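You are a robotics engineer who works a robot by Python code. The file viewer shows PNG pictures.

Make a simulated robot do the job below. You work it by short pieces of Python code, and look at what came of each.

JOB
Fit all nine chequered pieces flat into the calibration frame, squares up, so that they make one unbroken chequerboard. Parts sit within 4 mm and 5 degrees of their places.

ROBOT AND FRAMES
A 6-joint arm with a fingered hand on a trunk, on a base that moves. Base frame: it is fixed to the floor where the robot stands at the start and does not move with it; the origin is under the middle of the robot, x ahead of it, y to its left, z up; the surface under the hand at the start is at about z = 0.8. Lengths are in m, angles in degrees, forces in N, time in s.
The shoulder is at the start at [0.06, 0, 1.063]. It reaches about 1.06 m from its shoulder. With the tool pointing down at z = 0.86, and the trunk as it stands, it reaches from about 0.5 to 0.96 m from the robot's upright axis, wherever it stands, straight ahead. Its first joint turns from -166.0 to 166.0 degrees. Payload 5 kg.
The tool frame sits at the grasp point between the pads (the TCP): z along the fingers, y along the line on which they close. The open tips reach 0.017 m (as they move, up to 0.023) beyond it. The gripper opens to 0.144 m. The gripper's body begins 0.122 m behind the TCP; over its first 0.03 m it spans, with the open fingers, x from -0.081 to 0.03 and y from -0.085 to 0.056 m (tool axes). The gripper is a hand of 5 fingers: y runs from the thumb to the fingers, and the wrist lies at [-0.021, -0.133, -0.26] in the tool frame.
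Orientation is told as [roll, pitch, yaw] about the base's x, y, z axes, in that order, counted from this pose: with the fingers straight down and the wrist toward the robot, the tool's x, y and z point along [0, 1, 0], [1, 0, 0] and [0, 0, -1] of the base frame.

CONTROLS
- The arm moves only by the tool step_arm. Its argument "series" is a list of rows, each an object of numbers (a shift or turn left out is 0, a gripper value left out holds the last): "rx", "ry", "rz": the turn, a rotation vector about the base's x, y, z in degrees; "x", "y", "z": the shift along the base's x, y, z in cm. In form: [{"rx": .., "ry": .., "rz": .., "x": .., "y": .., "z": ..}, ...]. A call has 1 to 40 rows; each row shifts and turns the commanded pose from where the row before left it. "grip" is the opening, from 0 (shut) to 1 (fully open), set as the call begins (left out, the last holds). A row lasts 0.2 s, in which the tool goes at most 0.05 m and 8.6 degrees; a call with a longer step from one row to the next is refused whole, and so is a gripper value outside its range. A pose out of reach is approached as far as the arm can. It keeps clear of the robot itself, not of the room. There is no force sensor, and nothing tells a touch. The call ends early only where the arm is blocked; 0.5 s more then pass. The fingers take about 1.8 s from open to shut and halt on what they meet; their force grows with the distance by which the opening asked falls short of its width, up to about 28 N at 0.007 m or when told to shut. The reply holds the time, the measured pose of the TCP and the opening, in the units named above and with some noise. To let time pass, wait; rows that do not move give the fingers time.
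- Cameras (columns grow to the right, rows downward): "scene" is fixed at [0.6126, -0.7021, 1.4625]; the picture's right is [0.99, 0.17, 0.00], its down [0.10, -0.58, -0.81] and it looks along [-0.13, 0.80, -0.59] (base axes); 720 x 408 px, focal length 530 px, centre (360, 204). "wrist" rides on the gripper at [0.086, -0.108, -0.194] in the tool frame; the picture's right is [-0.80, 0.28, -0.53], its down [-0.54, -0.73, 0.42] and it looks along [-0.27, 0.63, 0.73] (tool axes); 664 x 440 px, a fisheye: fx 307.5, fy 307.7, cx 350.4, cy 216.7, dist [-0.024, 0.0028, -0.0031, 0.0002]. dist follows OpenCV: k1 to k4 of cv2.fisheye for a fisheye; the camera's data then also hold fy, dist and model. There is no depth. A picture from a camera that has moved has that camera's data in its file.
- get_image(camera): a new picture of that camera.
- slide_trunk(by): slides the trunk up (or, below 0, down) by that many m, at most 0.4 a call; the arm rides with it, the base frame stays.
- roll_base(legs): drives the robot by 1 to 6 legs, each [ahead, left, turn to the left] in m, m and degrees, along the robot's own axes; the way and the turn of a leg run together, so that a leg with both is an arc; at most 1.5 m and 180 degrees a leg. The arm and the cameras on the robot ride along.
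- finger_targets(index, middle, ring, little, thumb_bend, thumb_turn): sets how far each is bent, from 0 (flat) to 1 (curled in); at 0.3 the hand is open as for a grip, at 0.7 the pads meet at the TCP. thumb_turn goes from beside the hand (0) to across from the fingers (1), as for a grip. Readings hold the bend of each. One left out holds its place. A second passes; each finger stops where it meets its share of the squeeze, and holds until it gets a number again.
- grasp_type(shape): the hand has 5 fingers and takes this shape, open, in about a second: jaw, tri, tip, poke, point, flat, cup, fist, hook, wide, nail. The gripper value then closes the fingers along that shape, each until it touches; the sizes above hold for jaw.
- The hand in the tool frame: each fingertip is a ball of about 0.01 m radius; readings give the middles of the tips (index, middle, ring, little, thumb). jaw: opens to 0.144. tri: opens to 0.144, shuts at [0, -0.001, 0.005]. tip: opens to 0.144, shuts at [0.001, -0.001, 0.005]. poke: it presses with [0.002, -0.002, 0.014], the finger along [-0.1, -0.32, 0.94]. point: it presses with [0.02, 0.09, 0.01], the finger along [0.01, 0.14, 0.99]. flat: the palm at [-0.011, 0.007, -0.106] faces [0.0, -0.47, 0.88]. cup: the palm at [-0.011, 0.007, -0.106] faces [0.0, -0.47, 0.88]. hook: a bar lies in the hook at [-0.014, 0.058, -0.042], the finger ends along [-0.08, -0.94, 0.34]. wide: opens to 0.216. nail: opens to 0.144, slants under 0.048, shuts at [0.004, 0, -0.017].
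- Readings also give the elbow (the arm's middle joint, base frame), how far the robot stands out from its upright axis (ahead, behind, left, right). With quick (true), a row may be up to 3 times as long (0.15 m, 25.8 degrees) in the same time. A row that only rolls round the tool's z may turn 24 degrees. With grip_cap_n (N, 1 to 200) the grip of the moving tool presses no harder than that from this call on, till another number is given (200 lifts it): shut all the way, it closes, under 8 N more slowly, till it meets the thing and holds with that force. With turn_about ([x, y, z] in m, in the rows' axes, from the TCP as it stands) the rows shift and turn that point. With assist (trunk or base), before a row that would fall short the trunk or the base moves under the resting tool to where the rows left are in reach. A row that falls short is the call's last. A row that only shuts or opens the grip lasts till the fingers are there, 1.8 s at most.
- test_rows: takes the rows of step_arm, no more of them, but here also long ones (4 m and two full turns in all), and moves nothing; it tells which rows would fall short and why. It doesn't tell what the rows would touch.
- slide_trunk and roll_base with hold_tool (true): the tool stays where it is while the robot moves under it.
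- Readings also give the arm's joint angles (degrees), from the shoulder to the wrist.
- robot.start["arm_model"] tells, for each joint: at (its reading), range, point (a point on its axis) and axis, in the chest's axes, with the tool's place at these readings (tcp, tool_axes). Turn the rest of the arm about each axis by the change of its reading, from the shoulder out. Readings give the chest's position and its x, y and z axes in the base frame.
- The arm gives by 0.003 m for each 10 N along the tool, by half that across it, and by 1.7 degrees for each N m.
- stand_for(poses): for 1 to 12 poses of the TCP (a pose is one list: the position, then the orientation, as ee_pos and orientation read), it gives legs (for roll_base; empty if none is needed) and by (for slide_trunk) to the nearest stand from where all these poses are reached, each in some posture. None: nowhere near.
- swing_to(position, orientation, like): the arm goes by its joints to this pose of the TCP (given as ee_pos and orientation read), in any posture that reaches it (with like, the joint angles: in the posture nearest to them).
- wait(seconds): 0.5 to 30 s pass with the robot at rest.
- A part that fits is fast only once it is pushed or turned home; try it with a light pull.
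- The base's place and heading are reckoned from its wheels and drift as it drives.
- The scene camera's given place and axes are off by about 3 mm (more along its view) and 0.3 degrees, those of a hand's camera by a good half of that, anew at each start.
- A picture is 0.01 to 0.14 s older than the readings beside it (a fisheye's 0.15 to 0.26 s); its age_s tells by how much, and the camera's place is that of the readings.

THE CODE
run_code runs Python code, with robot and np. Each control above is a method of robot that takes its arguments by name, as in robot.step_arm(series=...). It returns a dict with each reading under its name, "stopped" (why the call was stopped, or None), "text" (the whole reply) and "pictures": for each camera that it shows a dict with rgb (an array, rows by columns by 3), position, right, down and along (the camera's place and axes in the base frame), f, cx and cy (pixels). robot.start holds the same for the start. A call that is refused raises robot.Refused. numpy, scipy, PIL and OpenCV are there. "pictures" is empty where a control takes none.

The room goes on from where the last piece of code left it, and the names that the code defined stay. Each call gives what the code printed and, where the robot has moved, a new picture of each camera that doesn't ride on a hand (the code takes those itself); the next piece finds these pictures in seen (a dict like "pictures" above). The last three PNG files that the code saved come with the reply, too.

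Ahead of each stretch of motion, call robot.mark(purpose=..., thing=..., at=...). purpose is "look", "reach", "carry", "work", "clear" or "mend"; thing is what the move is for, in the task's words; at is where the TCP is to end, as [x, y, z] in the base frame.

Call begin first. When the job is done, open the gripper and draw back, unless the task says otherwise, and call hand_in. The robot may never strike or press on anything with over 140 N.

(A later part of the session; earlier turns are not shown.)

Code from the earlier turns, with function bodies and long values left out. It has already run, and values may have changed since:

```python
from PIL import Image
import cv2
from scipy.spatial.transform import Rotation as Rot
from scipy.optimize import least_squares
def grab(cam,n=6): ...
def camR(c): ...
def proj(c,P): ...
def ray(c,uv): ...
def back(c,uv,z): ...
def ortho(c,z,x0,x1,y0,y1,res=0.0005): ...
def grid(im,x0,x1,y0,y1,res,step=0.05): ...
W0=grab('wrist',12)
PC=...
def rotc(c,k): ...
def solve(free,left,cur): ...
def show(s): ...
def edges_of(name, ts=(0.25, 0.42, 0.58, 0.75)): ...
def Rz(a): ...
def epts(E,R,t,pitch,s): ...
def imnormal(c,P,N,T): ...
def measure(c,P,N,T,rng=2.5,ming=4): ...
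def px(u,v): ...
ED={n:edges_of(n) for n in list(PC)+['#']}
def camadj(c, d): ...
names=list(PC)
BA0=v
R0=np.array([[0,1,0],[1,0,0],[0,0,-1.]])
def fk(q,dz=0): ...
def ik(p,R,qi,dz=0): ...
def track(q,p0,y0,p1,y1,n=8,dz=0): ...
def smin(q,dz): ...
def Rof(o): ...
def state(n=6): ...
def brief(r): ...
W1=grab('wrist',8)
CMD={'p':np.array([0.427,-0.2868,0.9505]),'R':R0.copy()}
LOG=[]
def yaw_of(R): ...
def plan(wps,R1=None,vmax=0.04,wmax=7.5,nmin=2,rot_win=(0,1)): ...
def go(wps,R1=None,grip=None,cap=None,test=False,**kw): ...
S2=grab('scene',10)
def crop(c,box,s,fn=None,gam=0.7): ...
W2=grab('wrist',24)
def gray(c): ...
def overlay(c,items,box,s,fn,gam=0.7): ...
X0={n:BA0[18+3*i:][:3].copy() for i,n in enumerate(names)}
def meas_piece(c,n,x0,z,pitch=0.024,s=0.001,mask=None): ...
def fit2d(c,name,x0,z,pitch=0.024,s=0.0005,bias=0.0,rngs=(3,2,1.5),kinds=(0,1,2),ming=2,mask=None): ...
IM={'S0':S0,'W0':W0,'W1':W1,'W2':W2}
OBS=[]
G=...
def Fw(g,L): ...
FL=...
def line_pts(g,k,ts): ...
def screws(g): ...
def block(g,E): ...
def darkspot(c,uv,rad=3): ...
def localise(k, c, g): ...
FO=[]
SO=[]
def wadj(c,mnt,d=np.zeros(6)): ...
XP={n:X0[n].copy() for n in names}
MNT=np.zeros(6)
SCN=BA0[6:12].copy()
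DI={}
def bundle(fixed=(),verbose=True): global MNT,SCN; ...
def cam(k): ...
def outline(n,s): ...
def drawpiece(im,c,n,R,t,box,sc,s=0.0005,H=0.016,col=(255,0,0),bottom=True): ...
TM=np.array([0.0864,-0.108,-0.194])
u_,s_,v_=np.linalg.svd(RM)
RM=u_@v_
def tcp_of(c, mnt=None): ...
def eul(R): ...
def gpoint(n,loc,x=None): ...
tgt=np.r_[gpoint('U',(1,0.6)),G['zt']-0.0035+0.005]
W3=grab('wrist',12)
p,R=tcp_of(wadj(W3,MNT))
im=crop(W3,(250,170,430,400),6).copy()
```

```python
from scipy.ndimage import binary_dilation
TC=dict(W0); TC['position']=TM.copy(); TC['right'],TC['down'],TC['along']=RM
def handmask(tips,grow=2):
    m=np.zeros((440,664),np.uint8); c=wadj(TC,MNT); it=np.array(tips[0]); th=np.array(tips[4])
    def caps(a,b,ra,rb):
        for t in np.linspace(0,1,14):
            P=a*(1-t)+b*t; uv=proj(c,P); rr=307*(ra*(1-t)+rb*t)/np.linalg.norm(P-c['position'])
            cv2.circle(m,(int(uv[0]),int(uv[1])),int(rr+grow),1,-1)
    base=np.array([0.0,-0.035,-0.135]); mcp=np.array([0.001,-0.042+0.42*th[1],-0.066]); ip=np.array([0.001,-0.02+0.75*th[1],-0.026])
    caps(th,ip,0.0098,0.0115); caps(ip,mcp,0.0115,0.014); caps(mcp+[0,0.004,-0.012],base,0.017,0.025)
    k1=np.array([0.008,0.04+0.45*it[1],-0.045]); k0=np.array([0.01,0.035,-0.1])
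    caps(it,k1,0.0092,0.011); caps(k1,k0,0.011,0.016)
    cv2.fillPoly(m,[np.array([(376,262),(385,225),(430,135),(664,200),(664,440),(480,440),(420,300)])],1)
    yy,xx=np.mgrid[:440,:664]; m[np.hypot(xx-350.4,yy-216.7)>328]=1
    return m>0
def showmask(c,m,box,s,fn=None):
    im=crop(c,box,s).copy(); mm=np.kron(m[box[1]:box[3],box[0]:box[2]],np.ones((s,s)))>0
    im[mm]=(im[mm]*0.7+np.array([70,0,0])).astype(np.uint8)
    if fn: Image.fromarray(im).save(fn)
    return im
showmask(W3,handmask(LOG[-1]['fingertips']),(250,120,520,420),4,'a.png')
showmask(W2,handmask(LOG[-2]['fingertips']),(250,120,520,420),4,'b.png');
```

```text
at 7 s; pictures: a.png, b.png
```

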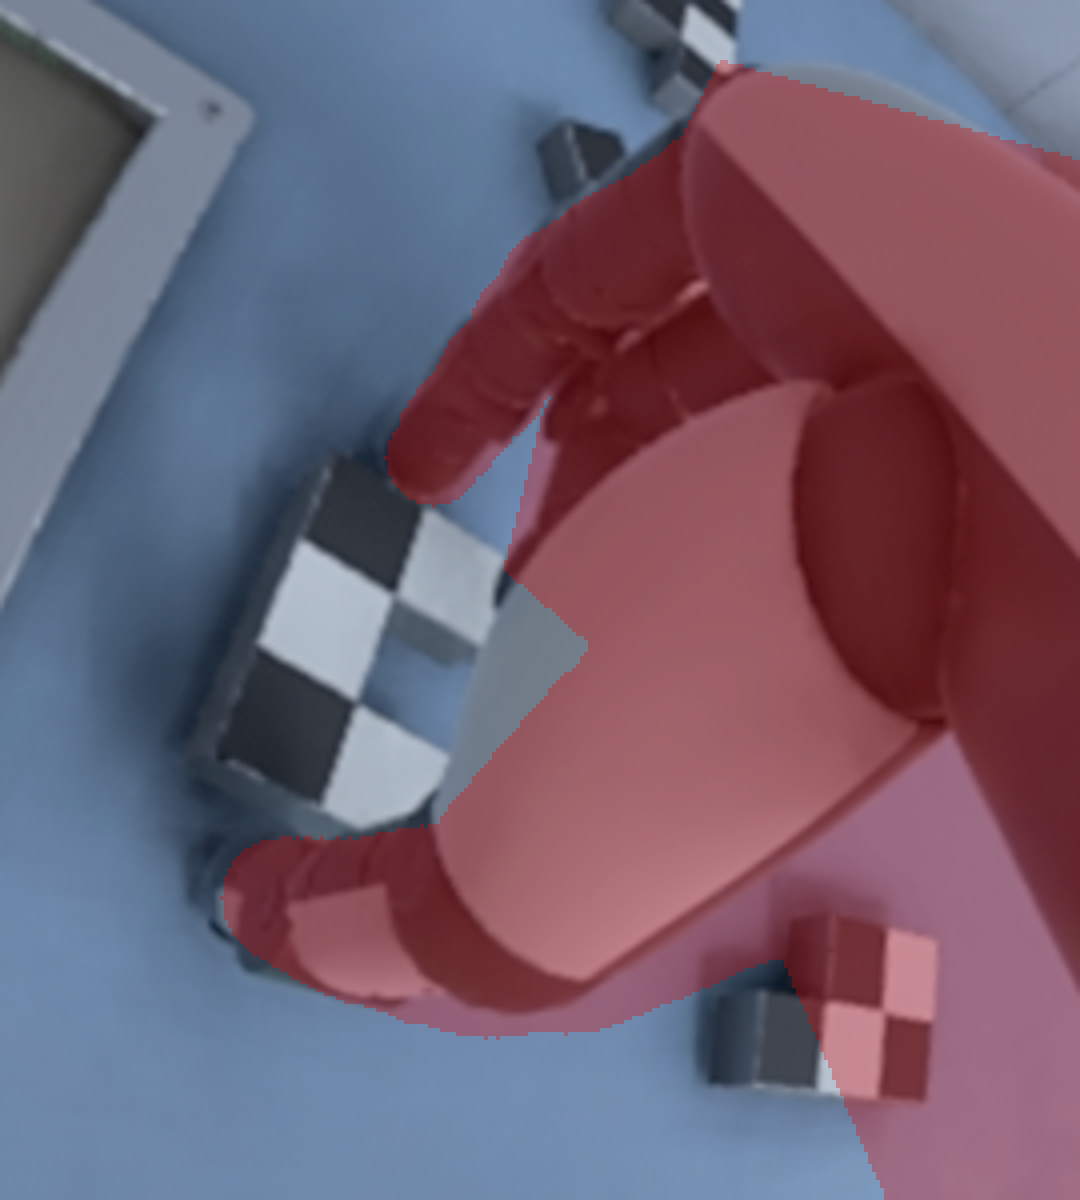

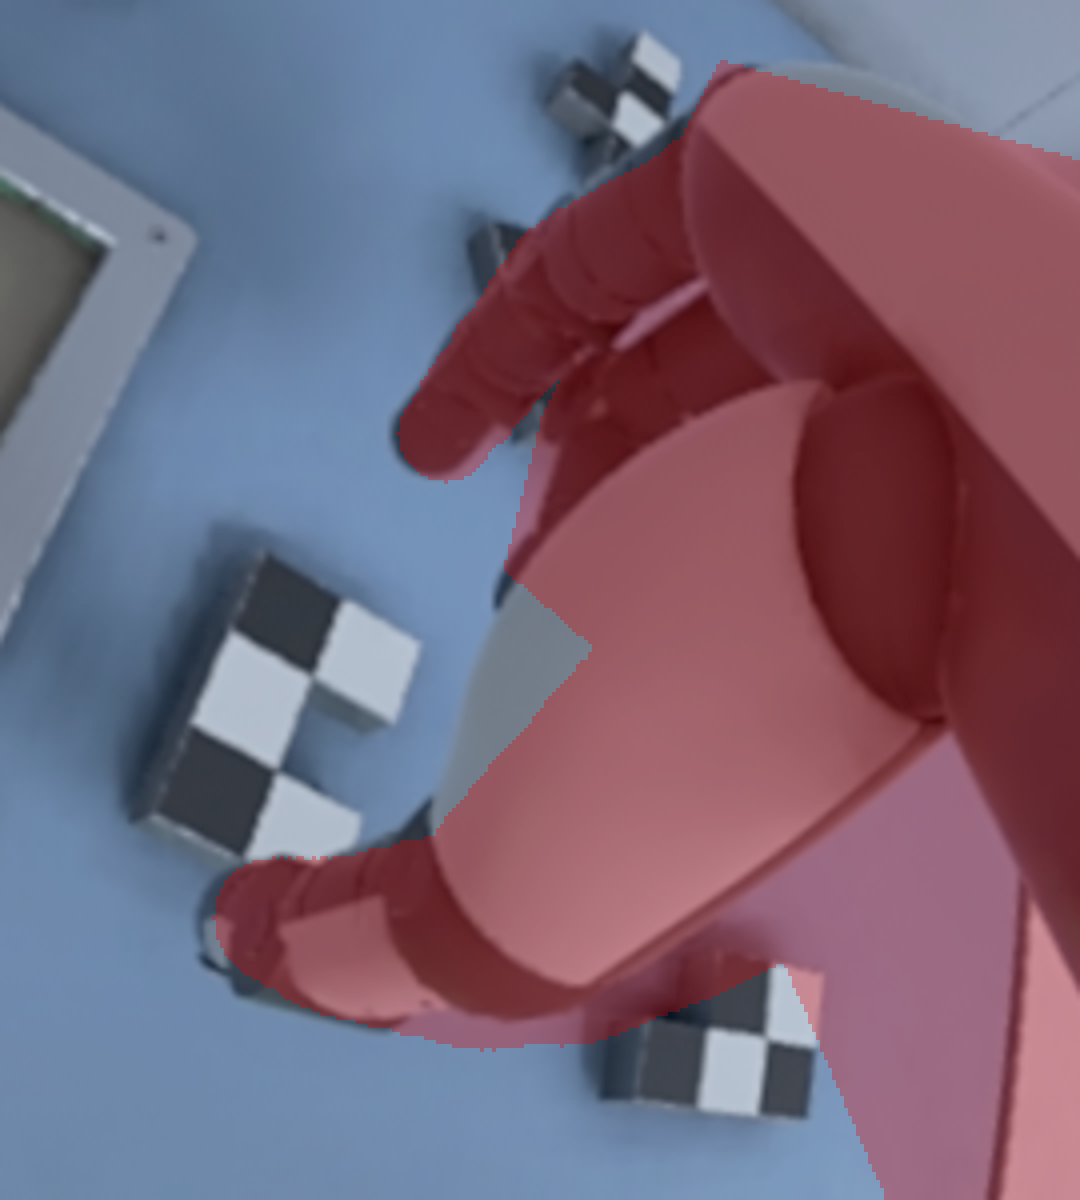

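```python
_hm=handmask
def handmask(tips,grow=3):
    m=_hm(tips,grow).astype(np.uint8); th=np.array(tips[4]); sh=(th[1]+0.053)*np.array([0,-1.0])*400
    poly=np.array([(353,322),(360,305),(365,285),(371,266),(385,245),(430,260),(420,330)],float)+sh+np.array([-1,0])*max(0,th[1]+0.053)*150
    cv2.fillPoly(m,[poly.astype(int)],1); return m>0
def mfun(M):
    def f(P,m):
        u=m[:,0].astype(int).clip(0,M.shape[1]-1); v=m[:,1].astype(int).clip(0,M.shape[0]-1); return ~M[v,u]
    return f
def add_view(k,c,M,pieces,frame=True,lines=None,blk=True):
    global OBS,FO,SO
    IM[k]=c; gray(c); DI.setdefault(k,np.zeros(6)); cc=cam(k); mf=mfun(M) if M is not None else (lambda P,m: np.ones(len(m),bool))
    OBS=[o for o in OBS if o[0]!=k]; FO=[o for o in FO if o[0]!=k]; SO=[o for o in SO if o[0]!=k]; its=[]
    for n in pieces:
        x,o,sd_=meas_piece(cc,n,XP[n],G['zt'],mask=mf)
        if len(o[1])>12: OBS.append((k,)+o); its.append((o[2],(255,0,0)))
        print(k,n,'d mm',np.round((x-XP[n])*[1000,1000,1],2),len(o[1]),round(sd_,2))
    if frame:
        for ln in (lines or FL):
            P,N,T=line_pts(G,ln,FL[ln][1]); m,nn,ok,st=measure(cc,P,N,T,2.5,1.0); ok&=mf(P,m)
            if ok.sum()>1: FO.append((k,ln,FL[ln][1][ok],m[ok],nn[ok],np.minimum(st[ok]/12,1))); its+=[(m[ok],(255,0,0))]
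        if blk:
            E=ED['#']; P,N,T=block(G,E); m,nn,ok,st=measure(cc,P,N,T,2.5,1.0); ok&=mf(P,m)
            if ok.sum()>3: FO.append((k,'#',E[ok],m[ok],nn[ok],np.minimum(st[ok]/12,1))); its+=[(m[ok],(255,255,0))]
        uv=proj(cc,screws(G)); ids=[i for i in range(4) if mf(None,uv[i:i+1])[0] and 6<uv[i,0]<658 and 6<uv[i,1]<434]
        if ids:
            sp=np.array([darkspot(cc,uv[i],2.5)[0] for i in ids]); SO.append((k,ids,sp)); its+=[(sp,(0,255,0))]
    return its
add_view('W2',W2,handmask(LOG[-2]['fingertips']),['V','T','U','P'])
its=add_view('W3',W3,handmask(LOG[-1]['fingertips']),['V','T','U'])
overlay(W3,its,(10,20,430,400),3,'a.png')
bundle(fixed=('pitch',))
p,R=tcp_of(cam('W3')); print(p,eul(R)); print([p+R@np.array(LOG[-1]['fingertips'][i]) for i in (0,4)],gpoint('U',(1,0.6)))
```

```text
W2 V d mm [ 0.1  -0.02  0.03] 64 0.16
W2 T d mm [-0.08  0.05  0.08] 52 0.11
W2 U d mm [ 0.03 -0.05  0.05] 53 0.24
W2 P d mm [-0.   -0.15 -0.01] 37 0.14
W3 V d mm [ 1.36  0.27 -0.04] 64 0.17
W3 T d mm [ 2.21  0.13 -0.18] 52 0.12
W3 U d mm [ 0.11 -0.39  0.  ] 44 0.18
{'zt': (814.21, 1.24), 'sw': (0.87, 0.04), 'sb': (1.16, 0.05), 'bS': (0.06, 0.02), 'bW': (-0.07, 0.02), 'fx': (559.92, 1.27), 'fy': (132.18, 1.32), 'fa': (-4.54, 0.11), 'zr': (809.33, 1.26), 'zb': (818.82, 1.3), 'bx': (0.53, 0.23), 'by': (-0.33, 0.32), 'sx': (84.07, 0.2), 'sy': (94.61, 0.24), 'iL': (-72.62, 0.21), 'iB': (-85.51, 0.25), 'iR': (72.63, 0.23), 'iT': (83.13, 0.28), 'lL': (-91.07, 0.21), 'lR': (-77.85, 0.2), 'lB': (-65.62, 0.25), 'lT': (65.0, 0.26)}
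scene [-0.5533  4.8814 -0.9212] [-0.4656 -0.1804 -0.0737] mount [0.4692 0.2002 0.0166] [-0.0851 -0.2261  0.0277]
W0 [-0.6516  0.2577  0.5187] [ 0.0018 -0.008   0.023 ]
W1 [ 0.4794 -0.7604  0.368 ] [-0.0341 -0.053  -0.0047]
W2 [-0.1426  0.4857 -0.306 ] [ 0.0464  0.0666 -0.0389]
W3 [ 0.2802 -0.2343 -0.5418] [0.0311 0.0317 0.0206]
N [  0.5274   0.5127 -10.18  ]
L3 [  0.4894   0.3031 -22.9387]
F [0.7979 0.3065 8.7779]
V [0.7384 0.087  4.3403]
T [  0.8453   0.0742 -30.2588]
U [ 0.5009 -0.0481 -6.7244]
L4 [ 0.6543 -0.0969 25.6252]
Y [ 0.7698 -0.1143 -6.7716]
P [ 0.471  -0.215   0.8576]
{('S0', 'N'): 0.37, ('S0', 'L3'): 0.36, ('S0', 'F'): 0.37, ('S0', 'V'): 0.58, ('S0', 'T'): 0.31, ('S0', 'U'): 0.37, ('S0', 'L4'): 0.42, ('S0', 'Y'): 0.47, ('S0', 'P'): 0.39, ('W0', 'F'): 0.39, ('W0', 'V'): 0.3, ('W0', 'T'): 0.33, ('W0', 'U'): 0.29, ('W0', 'L4'): 0.42, ('W0', 'Y'): 0.34, ('W0', 'P'): 0.39, ('W1', 'V'): 0.35, ('W1', 'T'): 0.37, ('W1', 'U'): 0.3, ('W1', 'L4'): 0.49, ('W1', 'Y'): 0.25, ('W1', 'P'): 0.4, ('W2', 'V'): 0.39, ('W2', 'T'): 0.33, ('W2', 'U'): 0.54, ('W2', 'P'): 0.37, ('W3', 'V'): 0.41, ('W3', 'T'): 0.35, ('W3', 'U'): 0.4, ('S0', 'iL'): 0.18, ('S0', 'iB'): 0.19, ('S0', 'iR'): 0.74, ('S0', 'lB'): 0.8, ('S0', 'lT'): 0.33, ('S0', '#'): 0.77, ('W0', 'iL'): 0.14, ('W0', 'iB'): 0.26, ('W0', 'iR'): 0.24, ('W0', 'iT'): 0.48, ('W0', 'lL'): 0.34, ('W0', 'lR'): 0.48, ('W0', 'lB'): 0.27, ('W0', 'lT'): 0.14, ('W0', '#'): 0.71, ('W2', 'iL'): 0.23, ('W2', 'iB'): 0.4, ('W2', 'iR'): 0.16, ('W2', 'iT'): 0.25, ('W2', 'lL'): 0.17, ('W2', 'lR'): 0.18, ('W2', 'lB'): 0.56, ('W2', 'lT'): 0.13, ('W2', '#'): 0.3, ('W3', 'iL'): 0.3, ('W3', 'iB'): 0.57, ('W3', 'iR'): 0.3, ('W3', 'iT'): 0.14, ('W3', 'lL'): 0.19, ('W3', 'lR'): 0.21, ('W3', 'lB'): 0.24, ('W3', 'lT'): 0.15, ('W3', '#'): 0.29, ('S0', 'screws'):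 1.42, ('W0', 'screws'): 1.01, ('W2', 'screws'): 0.27, ('W3', 'screws'): 0.31}
[ 0.5255 -0.0381  0.8174] [ 0.0148  0.1009 -6.7566]
[array([ 0.5756, -0.0434,  0.8111]), array([ 0.4728, -0.0318,  0.8135])] [ 0.5265 -0.0366]
at 7 s; pictures: a.png
```

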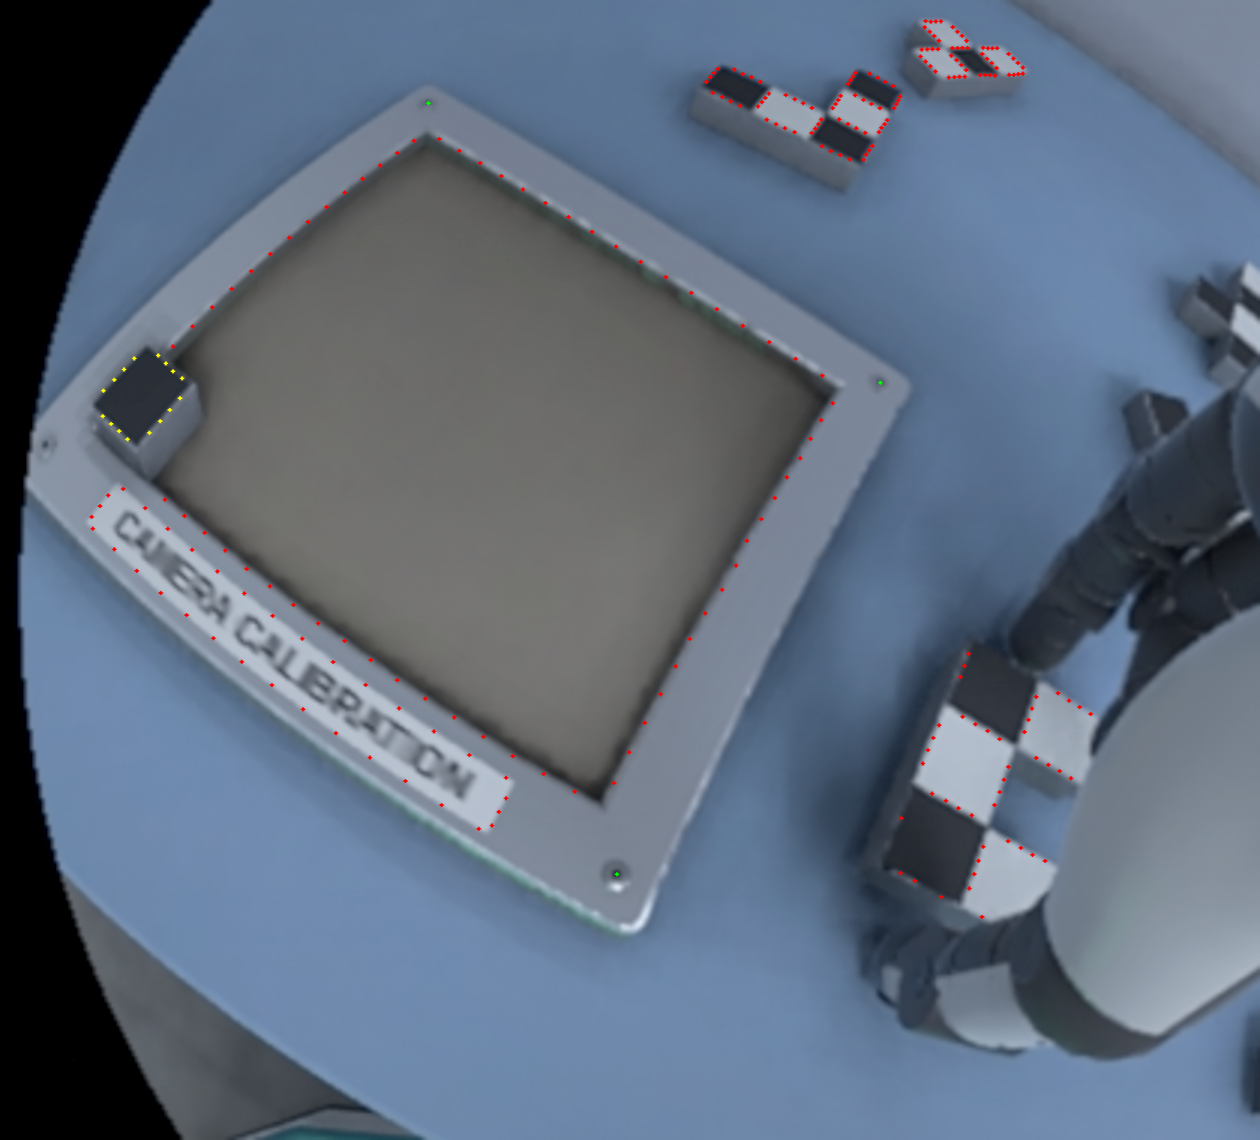

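```python
def nudge(d,dyaw=0,rv=None,grip=None,cap=None,n=1):
    R=Rz(dyaw)@CMD['R']
    if rv is not None: R=Rot.from_rotvec(np.radians(rv)).as_matrix()@R
    return go([CMD['p']+np.array(d)],R,grip=grip,cap=cap,nmin=n,vmax=0.012)
def setgrip(g,cap=None,n=1):
    a=dict(series=[dict(x=0.)]*n,grip=float(g))
    if cap is not None: a['grip_cap_n']=cap
    r=robot.step_arm(**a); LOG.append(r); brief(r); return r
nudge([0.002,0.001,-0.002])
r=setgrip(0,10); print(r['text'])
W4=grab('wrist',12)
im=crop(W4,(250,170,430,400),6).copy(); drawpiece(im,wadj(W4,MNT),'U',Rz(XP['U'][2]),np.r_[XP['U'][:2],G['zt']],(250,170),6); Image.fromarray(im).save('a.png')
```

```text
t 7.4 stop None pos [0.527, -0.0372, 0.8163] ori [0.1, -0.2, -6.7] w 0.0833 tips [0.0006, 0.0504, 0.0063] [-0.0002, -0.054, 0.0045] q [7.5, -8.0, 0.0, 136.5, -2.2, 16.6, -6.7] chest [-0.0001, 0.0002, 0.9466]
   cmd [ 0.5268 -0.0394  0.8143] yaw -6.64 meas-cmd mm [0.2 2.2 2. ] rows 1
t 8.1 stop None pos [0.528, -0.0376, 0.8173] ori [0.1, -0.2, -6.7] w 0.0769 tips [0.0, 0.0473, 0.0066] [-0.0002, -0.0519, 0.0054] q [7.5, -7.9, 0.0, 136.4, -2.0, 16.7, -6.8] chest [0.0, 0.0002, 0.9465]
time: 8.1
ee_pos: [0.528, -0.0376, 0.8173]
orientation: [0.1, -0.2, -6.7]
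width: 0.0769
shape: tip
bend: [0.49, 0.93, 0.95, 0.96, 0.49, 1.0]
fingertips: [[0.0, 0.0473, 0.0066], [-0.0131, -0.0059, -0.0676], [-0.0346, -0.0102, -0.0792], [-0.0519, -0.0119, -0.0869], [-0.0002, -0.0519, 0.0054]]
joint angles: [7.5, -7.9, 0.0, 136.4, -2.0, 16.7, -6.8]
elbow: [0.048, 0.0004, 1.3004]
joints allow a turn about the tool's z of: [0.0, 0.0]
trunk travel left (down, up): [-0.352, 0.238]
robot x, y, heading: [0.0, -0.002, -0.0]
stands out: [0.606, 0.319, 0.319, 0.319]
chest position: [0.0, 0.0002, 0.9465]
chest axes: [[1.0, 0.0, -0.0002], [0.0, 1.0, -0.0003], [0.0002, 0.0003, 1.0]]
at 8 s; pictures: scene, a.png
```

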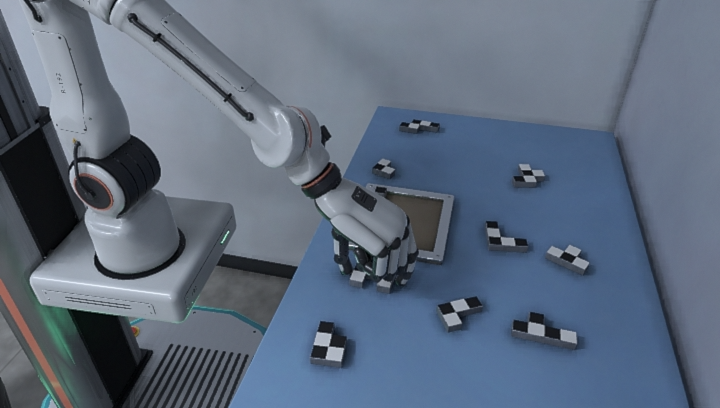

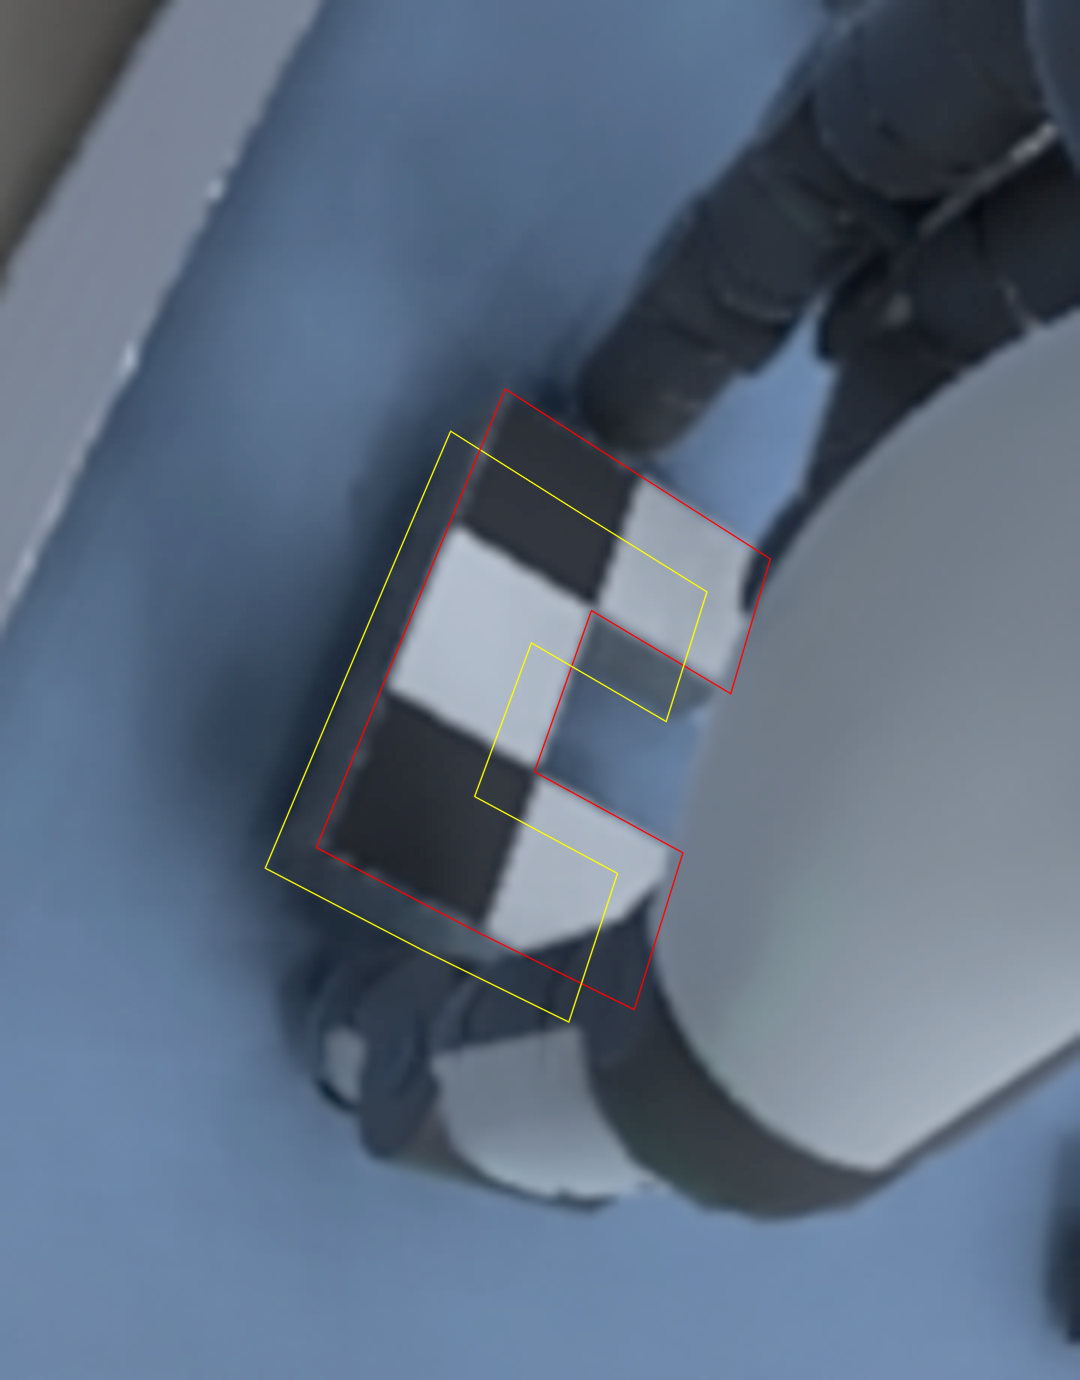

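```python
def drawball(im,c,P,r,box,sc,col=(255,0,0)):
    d=P-c['position']; d/=np.linalg.norm(d); a=np.cross(d,[0.1,0.2,1]); a/=np.linalg.norm(a); b=np.cross(d,a); t=np.linspace(0,2*np.pi,40)
    uv=((proj(c,P+r*(np.cos(t)[:,None]*a+np.sin(t)[:,None]*b))-box[:2])*sc*16).astype(np.int32); cv2.polylines(im,[uv],True,col,1,cv2.LINE_AA,4)
S4=grab('scene',12)
ims=[]
for S,k,r in ((S2,'W2',LOG[0]),(S4,None,LOG[-1])):
    p,R=tcp_of(cam(k) if k else wadj(W4,MNT)); box=(325,220,425,300); im=crop(S,box,12).copy(); c=camadj(S,SCN)
    for i in(0,4): drawball(im,c,p+R@np.array(r['fingertips'][i]),0.0095,box,12)
    drawpiece(im,c,'U',Rz(XP['U'][2]),np.r_[XP['U'][:2],G['zt']],box,12,bottom=False); ims.append(im)
Image.fromarray(np.vstack(ims)).save('a.png')
ims=[]
for W,tips in ((W1,[[0.0014, 0.0761, 0.0064],0,0,0,[0.0001, -0.0826, 0.0033]]),(W2,LOG[0]['fingertips']),(W4,LOG[-1]['fingertips'])):
    col=[]
    for i in (0,4):
        c=wadj(TC,MNT); uv=proj(c,np.array(tips[i])).astype(int); box=(uv[0]-28,uv[1]-28,uv[0]+28,uv[1]+28); im=crop(W,box,9,gam=0.5).copy()
        drawball(im,c,np.array(tips[i]),0.0095,box,9); col.append(im)
    ims.append(np.vstack(col))
Image.fromarray(np.hstack(ims)).save('b.png')
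```

```text
at 8 s; pictures: a.png, b.png
```

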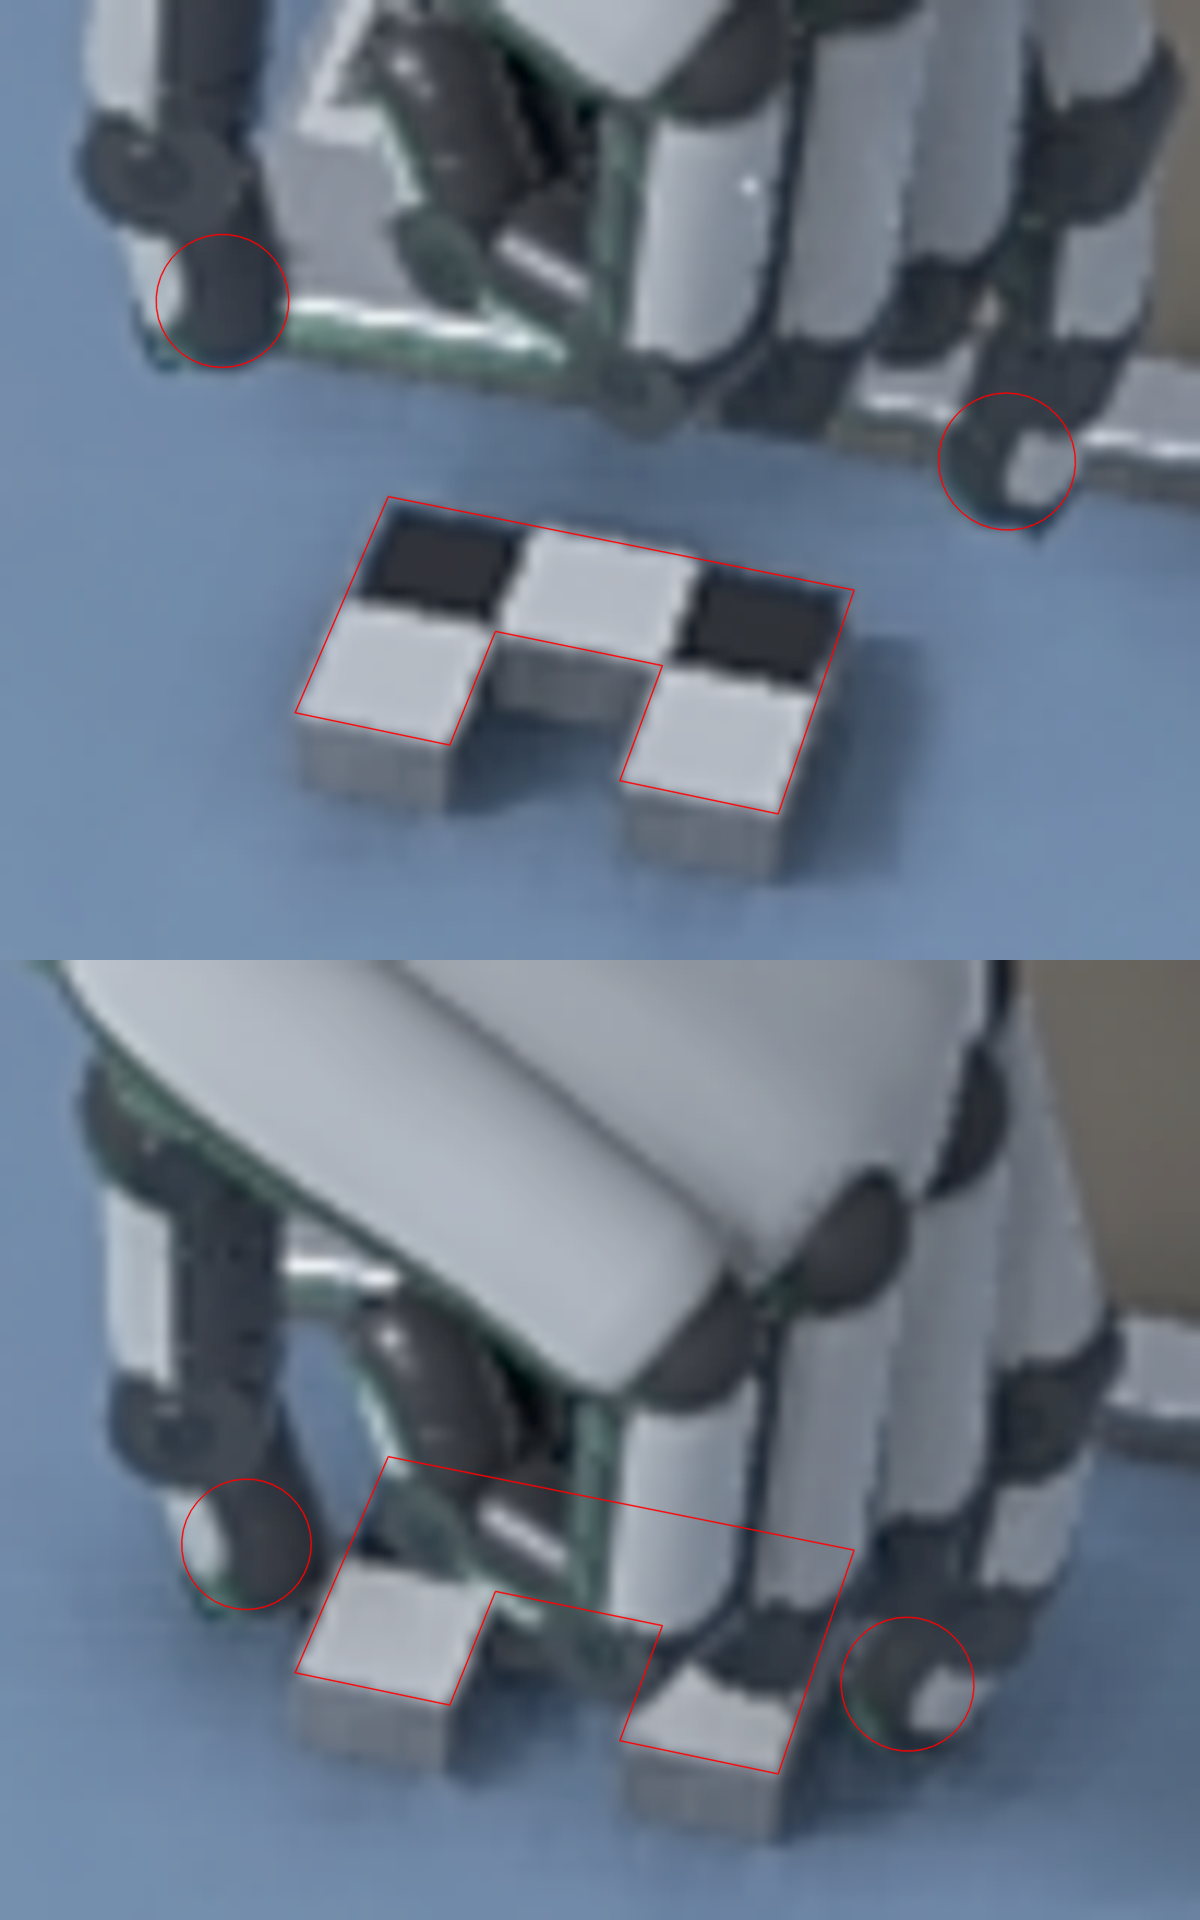

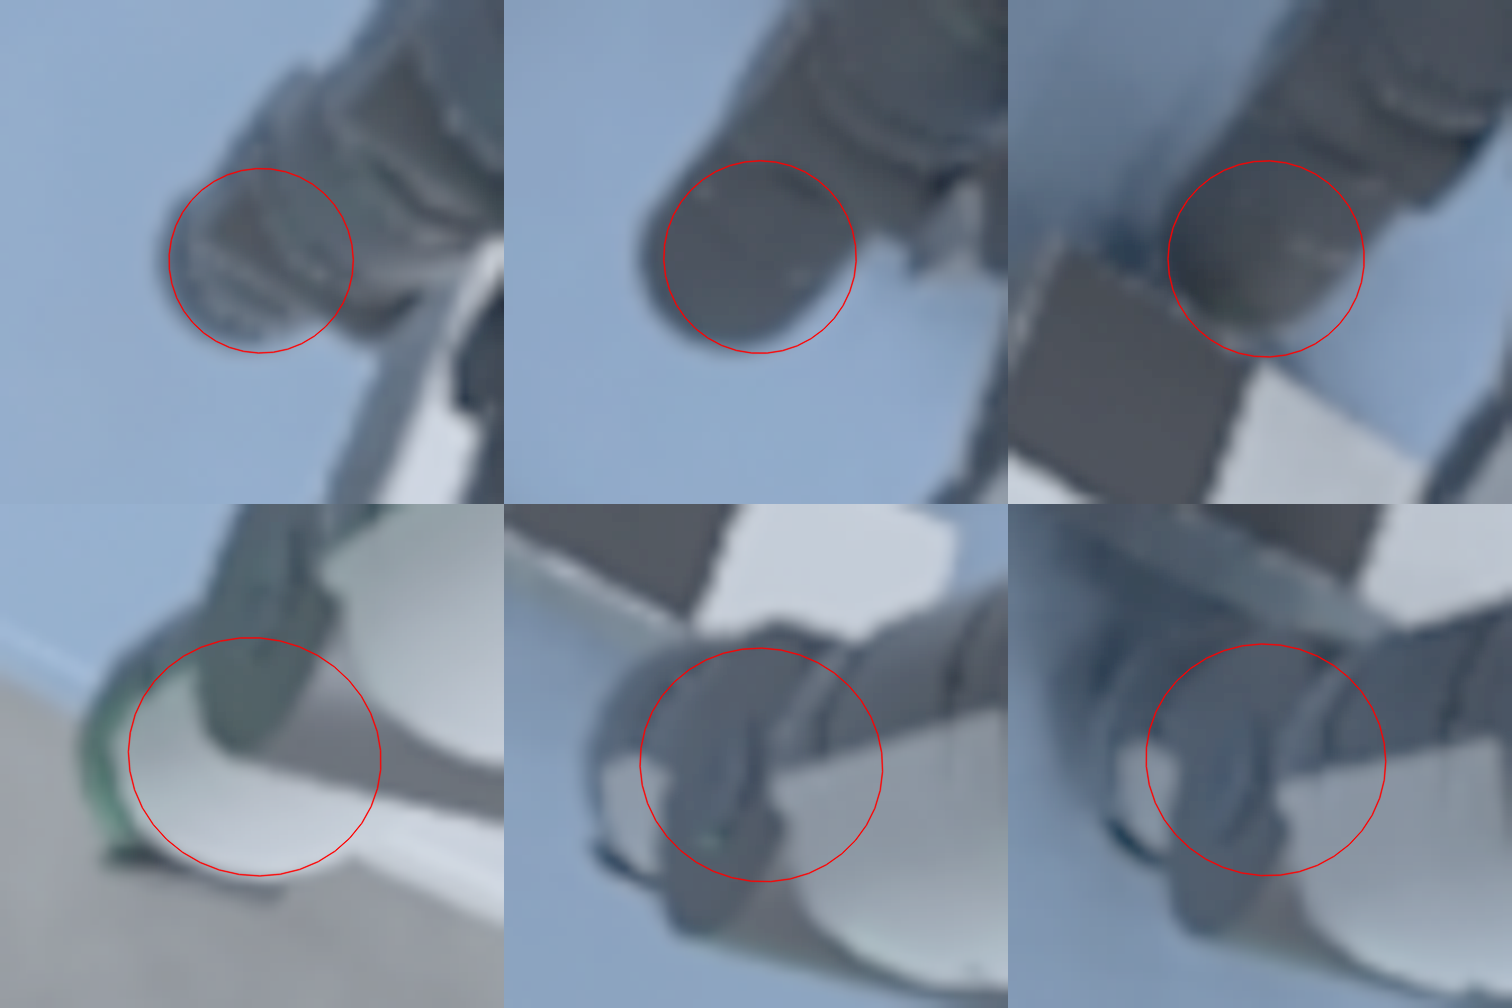

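```python
nudge([0,0,0.005],n=2)
r=setgrip(0,10)
W4=grab('wrist',12);p,R=tcp_of(wadj(W4,MNT)); print(p,eul(R))
im=crop(W4,(250,170,430,400),6).copy(); drawpiece(im,wadj(W4,MNT),'U',Rz(XP['U'][2]),np.r_[XP['U'][:2],G['zt']],(250,170),6); Image.fromarray(im).save('a.png')
S4=grab('scene',12); crop(S4,(325,220,425,300),10,'b.png');
```

```text
t 9.0 stop None pos [0.5266, -0.0379, 0.8191] ori [0.0, 0.1, -6.8] w 0.066 tips [0.0, 0.0417, 0.0054] [0.0001, -0.0466, 0.0039] q [7.4, -8.3, 0.0, 136.2, -2.7, 17.5, -6.5] chest [0.0003, 0.0002, 0.9464]
   cmd [ 0.5268 -0.0394  0.8193] yaw -6.64 meas-cmd mm [-0.2  1.5 -0.2] rows 2
t 9.7 stop None pos [0.5267, -0.0379, 0.8192] ori [0.0, 0.2, -6.8] w 0.0642 tips [0.0006, 0.0407, 0.0066] [0.0001, -0.0466, 0.0039] q [7.4, -8.3, 0.0, 136.2, -2.8, 17.6, -6.5] chest [0.0002, 0.0002, 0.9464]
[ 0.5275 -0.0366  0.8194] [-0.0175  0.1444 -6.6956]
at 10 s; pictures: scene, a.png, b.png
```

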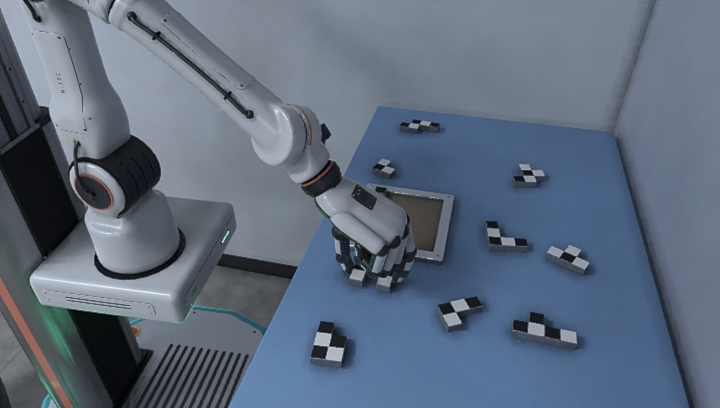

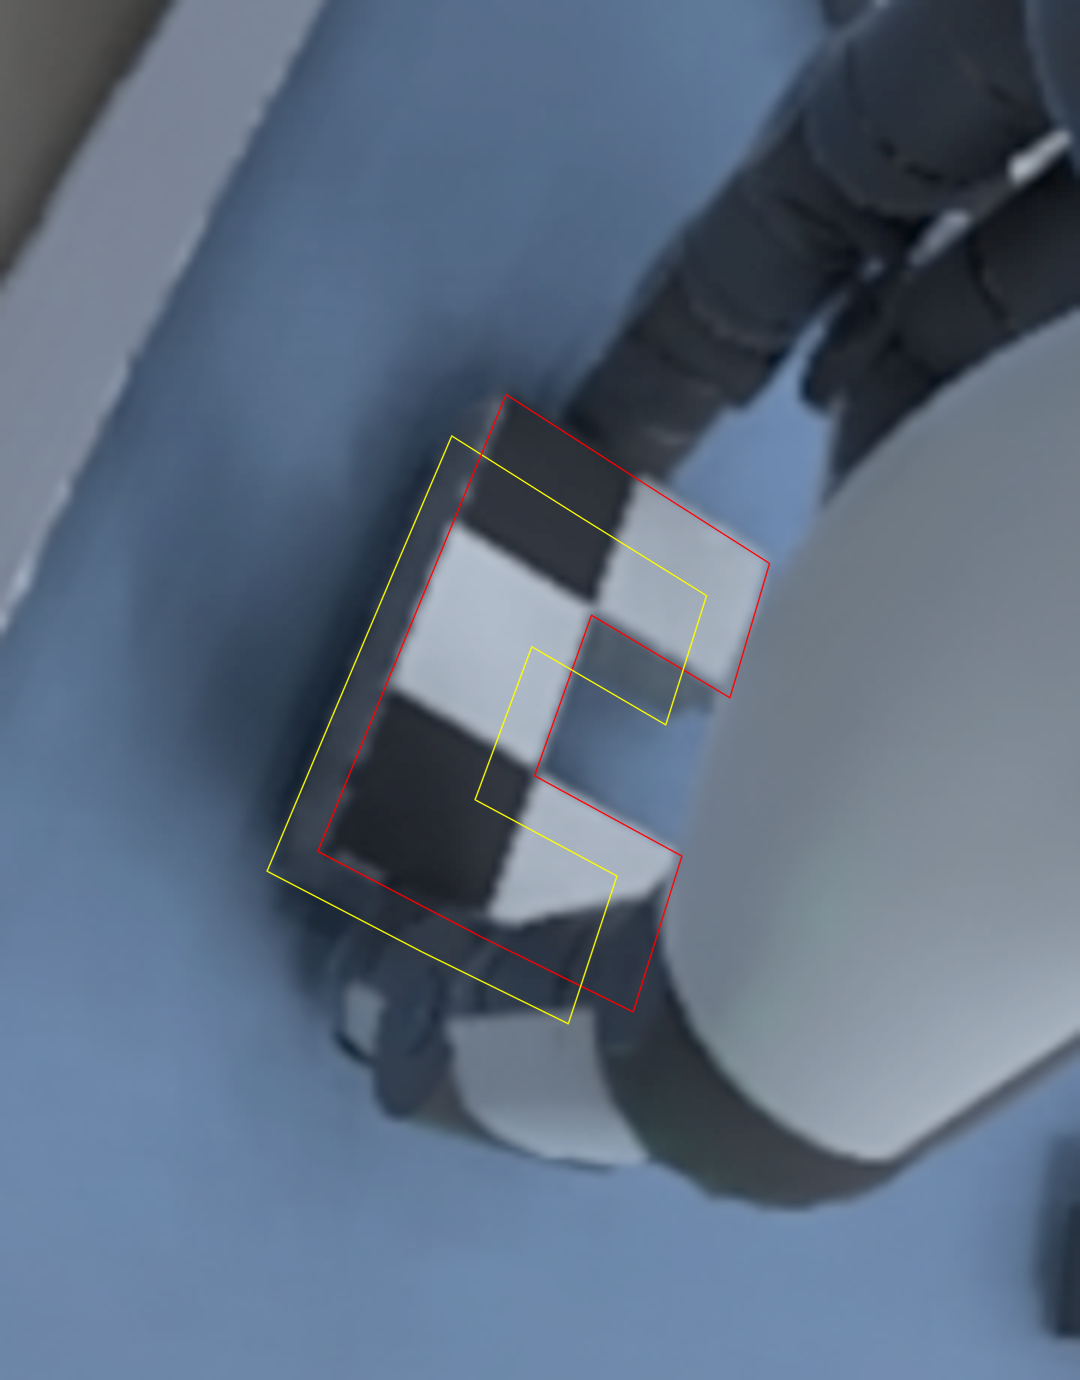

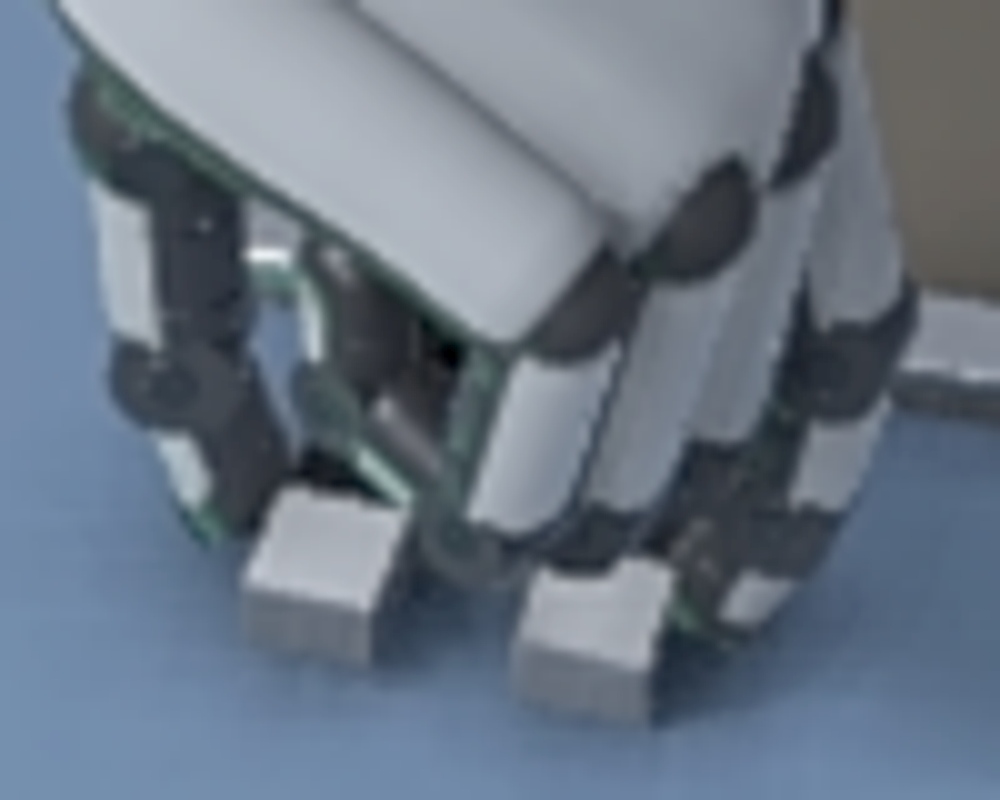

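```python
for k in('iL','iB','iR','iT','lB','lT','bx','by'): G.pop(k,None)
G.update(ia=0.0728,ib=0.0848,zeta=0.001,sd=0.0005,lh=0.0653,zl=0.0002)
def line_pts(g,k,ts,cpos=None):
    ax,_,sg=FL[k]; L=np.zeros((len(ts),3)); L[:,1-ax]=ts; L[:,2]=g['zr']; R=Rz(g['fa'])
    if k[0]=='i':
        w=g['ia'] if ax==0 else g['ib']; cl=(cpos-Fw(g,[0,0,0]))@R
        facing=(cl[ax]+sg*w)*sg>0
        L[:,ax]=-sg*(w+(0.00005 if facing else 0.0003)); L[:,2]-=g['zeta'] if facing else 0.0003
    else:
        L[:,ax]={'lL':g['lL'],'lR':g['lR'],'lB':-g['lh'],'lT':g['lh']}[k]; L[:,2]+=g['zl']
    N=np.zeros((len(ts),3)); N[:,ax]=sg
    return Fw(g,L),N@R.T,np.cross(N,[0,0,1])@R.T
def screws(g): return Fw(g,[[a*g['sx'],b*g['sy'],g['zr']-g['sd']] for a,b in ((-1,-1),(1,-1),(1,1),(-1,1))])
def block(g,E): return epts(E,Rz(g['fa']),Fw(g,[-0.06,0.072,g['zb']]),g['pitch'],g['sb'])
ZP={}   # pieces that lie in the frame: key -> True
def pz(g,n): return g['zb'] if n.endswith('*') else g['zt']
def bundle(fixed=('pitch','zl'),verbose=2):
    global MNT,SCN
    from scipy.sparse import lil_matrix
    gk=[k for k in G if k not in fixed]; wk=[k for k in IM if k[0]=='W']; pk=[n for n in XP if any(o[1]==n for o in OBS)]
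    v0=np.r_[[G[k] for k in gk],SCN,MNT,np.concatenate([DI.get(k,np.zeros(6)) for k in wk]),np.concatenate([XP[n] for n in pk])]
    def unpack(v):
        g=dict(G); g.update(zip(gk,v)); o=len(gk); scn=v[o:o+6]; mnt=v[o+6:o+12]; o+=12
        di={k:v[o+6*i:o+6*i+6] for i,k in enumerate(wk)}; o+=6*len(wk)
        return g,scn,mnt,di,{n:v[o+3*i:o+3*i+3] for i,n in enumerate(pk)}
    def f(v,ret=False):
        g,scn,mnt,di,xp=unpack(v); cams={k:(wadj(IM[k],mnt,di[k]) if k[0]=='W' else camadj(IM[k],scn)) for k in IM}; out=[]; lab=[]
        for k,n,E,m,nn,w in OBS:
            x=xp[n]; P,_,_=epts(E,Rz(x[2]),np.array([x[0],x[1],pz(g,n)]),g['pitch'],np.where(E[:,6:7]==1,g['sw'],g['sb']))
            out.append((((m-proj(cams[k],P))*nn).sum(1)-g['b'+k[0]])*w/0.3); lab.append((k,n))
        for k,ln,ts,m,nn,w in FO:
            P=block(g,ts)[0] if ln=='#' else line_pts(g,ln,ts,IM[k]['position'])[0]
            out.append((((m-proj(cams[k],P))*nn).sum(1)-g['b'+k[0]])*w/(0.4 if ln[0]!='i' else 0.7)/(2 if k[0]=='S' else 1)); lab.append((k,ln))
        for k,ids,sp in SO: out.append((proj(cams[k],screws(g)[ids])-sp).ravel()/0.5); lab.append((k,'screws'))
        if ret: return dict(zip(lab,out))
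        out+=[scn[:3]/0.003,scn[3:]/np.radians(0.25),mnt[:3]/0.0015,mnt[3:]/np.radians(0.17)]; lab+=[None]*4
        for k in wk: out+=[di[k][:3]/0.0006,di[k][3:]/np.radians(0.08)]; lab+=[(k,None)]*2
        f.lab=lab; f.len=[len(o) for o in out]
        return np.concatenate(out)
    r0=f(v0); S=np.zeros((len(r0),len(v0)),bool); o=0; ng=len(gk)+12
    for l,n in zip(f.lab,f.len):
        S[o:o+n,:ng]=True
        if l and l[0] in wk: i=ng+6*wk.index(l[0]); S[o:o+n,i:i+6]=True
        if l and l[1] in pk: i=ng+6*len(wk)+3*pk.index(l[1]); S[o:o+n,i:i+3]=True
        o+=n
    groups=[[i] for i in range(ng)]+[[ng+6*j+i for j in range(len(wk))] for i in range(6)]+[[ng+6*len(wk)+3*j+i for j in range(len(pk))] for i in range(3)]
    v=v0.copy()
    for it in range(8):
        r0=f(v); J=np.zeros(S.shape)
        for gr in groups:
            vv=v.copy(); vv[gr]+=1e-6; d=(f(vv)-r0)/1e-6; J[:,gr]=d[:,None]*S[:,gr]
        w=(1+(r0/1.5)**2)**-0.25; Jw=J*w[:,None]; sc=np.linalg.norm(Jw,axis=0)+1e-9; A=(Jw/sc).T@(Jw/sc)+1e-10*np.eye(len(v))
        dv=-np.linalg.solve(A,(Jw/sc).T@(r0*w))/sc; v+=dv
        if np.abs(J@dv).max()<0.02: break
    sd=np.sqrt(np.diag(np.linalg.inv(A)))/sc
    g,SCN,MNT,di,xp=unpack(v); G.update(g); DI.update(di); XP.update(xp)
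    if verbose:
        print({k:(round(float(G[k])*(1 if k in('fa','bS','bW') else 1000),2),round(float(s)*(1 if k in('fa','bS','bW') else 1000),2)) for k,s in zip(gk,sd)})
        print('scene',SCN[:3]*1000,np.degrees(SCN[3:]),'mount',MNT[:3]*1000,np.degrees(MNT[3:]))
        for k in wk[-3:]: print(k,DI[k][:3]*1000,np.degrees(DI[k][3:]))
        print('worst',{k:round(float(np.sqrt(np.mean(x**2))),2) for k,x in f(v,True).items() if len(x) and np.sqrt(np.mean(x**2))>0.7})
bundle()
def fit6(c,n,R,t,M,rngs=(4,2.5,1.5,1.5),prior=None,show=None):
    # free pose of a piece; prior=(tilt sigma deg, z, z sigma)
    E=edges_of(n,(0.15,0.26,0.38,0.5,0.62,0.74,0.85)); s=np.where(E[:,6:7]==1,G['sw'],G['sb']); mf=mfun(M); cm=np.r_[np.mean(PC[n][0],0)*0.024,0]
    def pose(x): RR=Rot.from_rotvec(x[3:]).as_matrix()@R; return RR,t+R@cm+x[:3]-RR@cm
    x=np.zeros(6)
    for j,rng in enumerate(rngs):
        P,N,T=epts(E,*pose(x),0.024,s); m,nn,ok,st=measure(c,P,N,T,rng,1.5); ok&=mf(P,m)&mf(P,proj(c,P))
        w=(np.minimum(st/20,1)*np.array([1,0.8,0.6])[E[:,6].astype(int)])[ok]
        def f(x):
            RR,tt=pose(x); P,_,_=epts(E,RR,tt,0.024,s); out=[(((m-proj(c,P))*nn).sum(1)-G['bW'])[ok]*w]
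            k=0.3
            if j==0: out+=[k*x[3:5]/np.radians(1),[k*x[2]/0.001]]
            elif prior: out+=[k*RR[:2,2]/np.radians(prior[0]),[k*((tt+RR@cm)[2]-prior[1])/prior[2]]]
            return np.concatenate(out)
        r=least_squares(f,x,loss='cauchy',f_scale=0.15*rng,x_scale=[1e-3]*3+[0.02]*3); x=r.x
    sd=0.25*np.sqrt(np.diag(np.linalg.inv(r.jac.T@r.jac))); RR,tt=pose(x)
    if show is not None: show.append((m[ok],(0,255,0)))
    return RR,tt,dict(n=int(ok.sum()),rms=round(float(np.sqrt(np.mean(r.fun**2))),3),sd_mm=np.round(sd[:3]*1000,2),sd_deg=np.round(np.degrees(sd[3:]),2))
def rpy(R): return np.round(Rot.from_matrix(R).as_euler('xyz',degrees=True),2)
M=handmask(LOG[-1]['fingertips']); add_view('W4',W4,M,['V','T']) if False else None
```

```text
{'zt': (814.32, 1.43), 'sw': (0.87, 0.03), 'sb': (1.16, 0.05), 'bS': (0.07, 0.02), 'bW': (-0.07, 0.01), 'fx': (560.22, 1.48), 'fy': (131.22, 1.45), 'fa': (-4.56, 0.11), 'zr': (810.18, 1.45), 'zb': (819.46, 1.43), 'sx': (84.01, 0.21), 'sy': (94.09, 0.24), 'lL': (-91.53, 0.14), 'lR': (-78.37, 0.13), 'ia': (72.79, 0.15), 'ib': (84.66, 0.17), 'zeta': (1.64, 0.37), 'sd': (0.29, 0.39), 'lh': (65.05, 0.15)}
scene [-0.6439  4.477  -0.8474] [-0.453  -0.1851 -0.0886] mount [0.721  0.2939 0.0452] [-0.0726 -0.2315  0.0331]
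W1 [ 0.4918 -0.725   0.3473] [-0.0372 -0.0544 -0.0113]
W2 [-0.1854  0.4995 -0.3238] [ 0.0388  0.0537 -0.0296]
W3 [ 0.3117 -0.2398 -0.5347] [0.0319 0.0283 0.0296]
worst {('W0', '#'): 0.74, ('S0', 'screws'): 1.09, ('W0', 'screws'): 0.93, ('W2', 'screws'): 1.06, ('W3', 'screws'): 1.21}
at 10 s; pictures: none, as the robot has not moved
```

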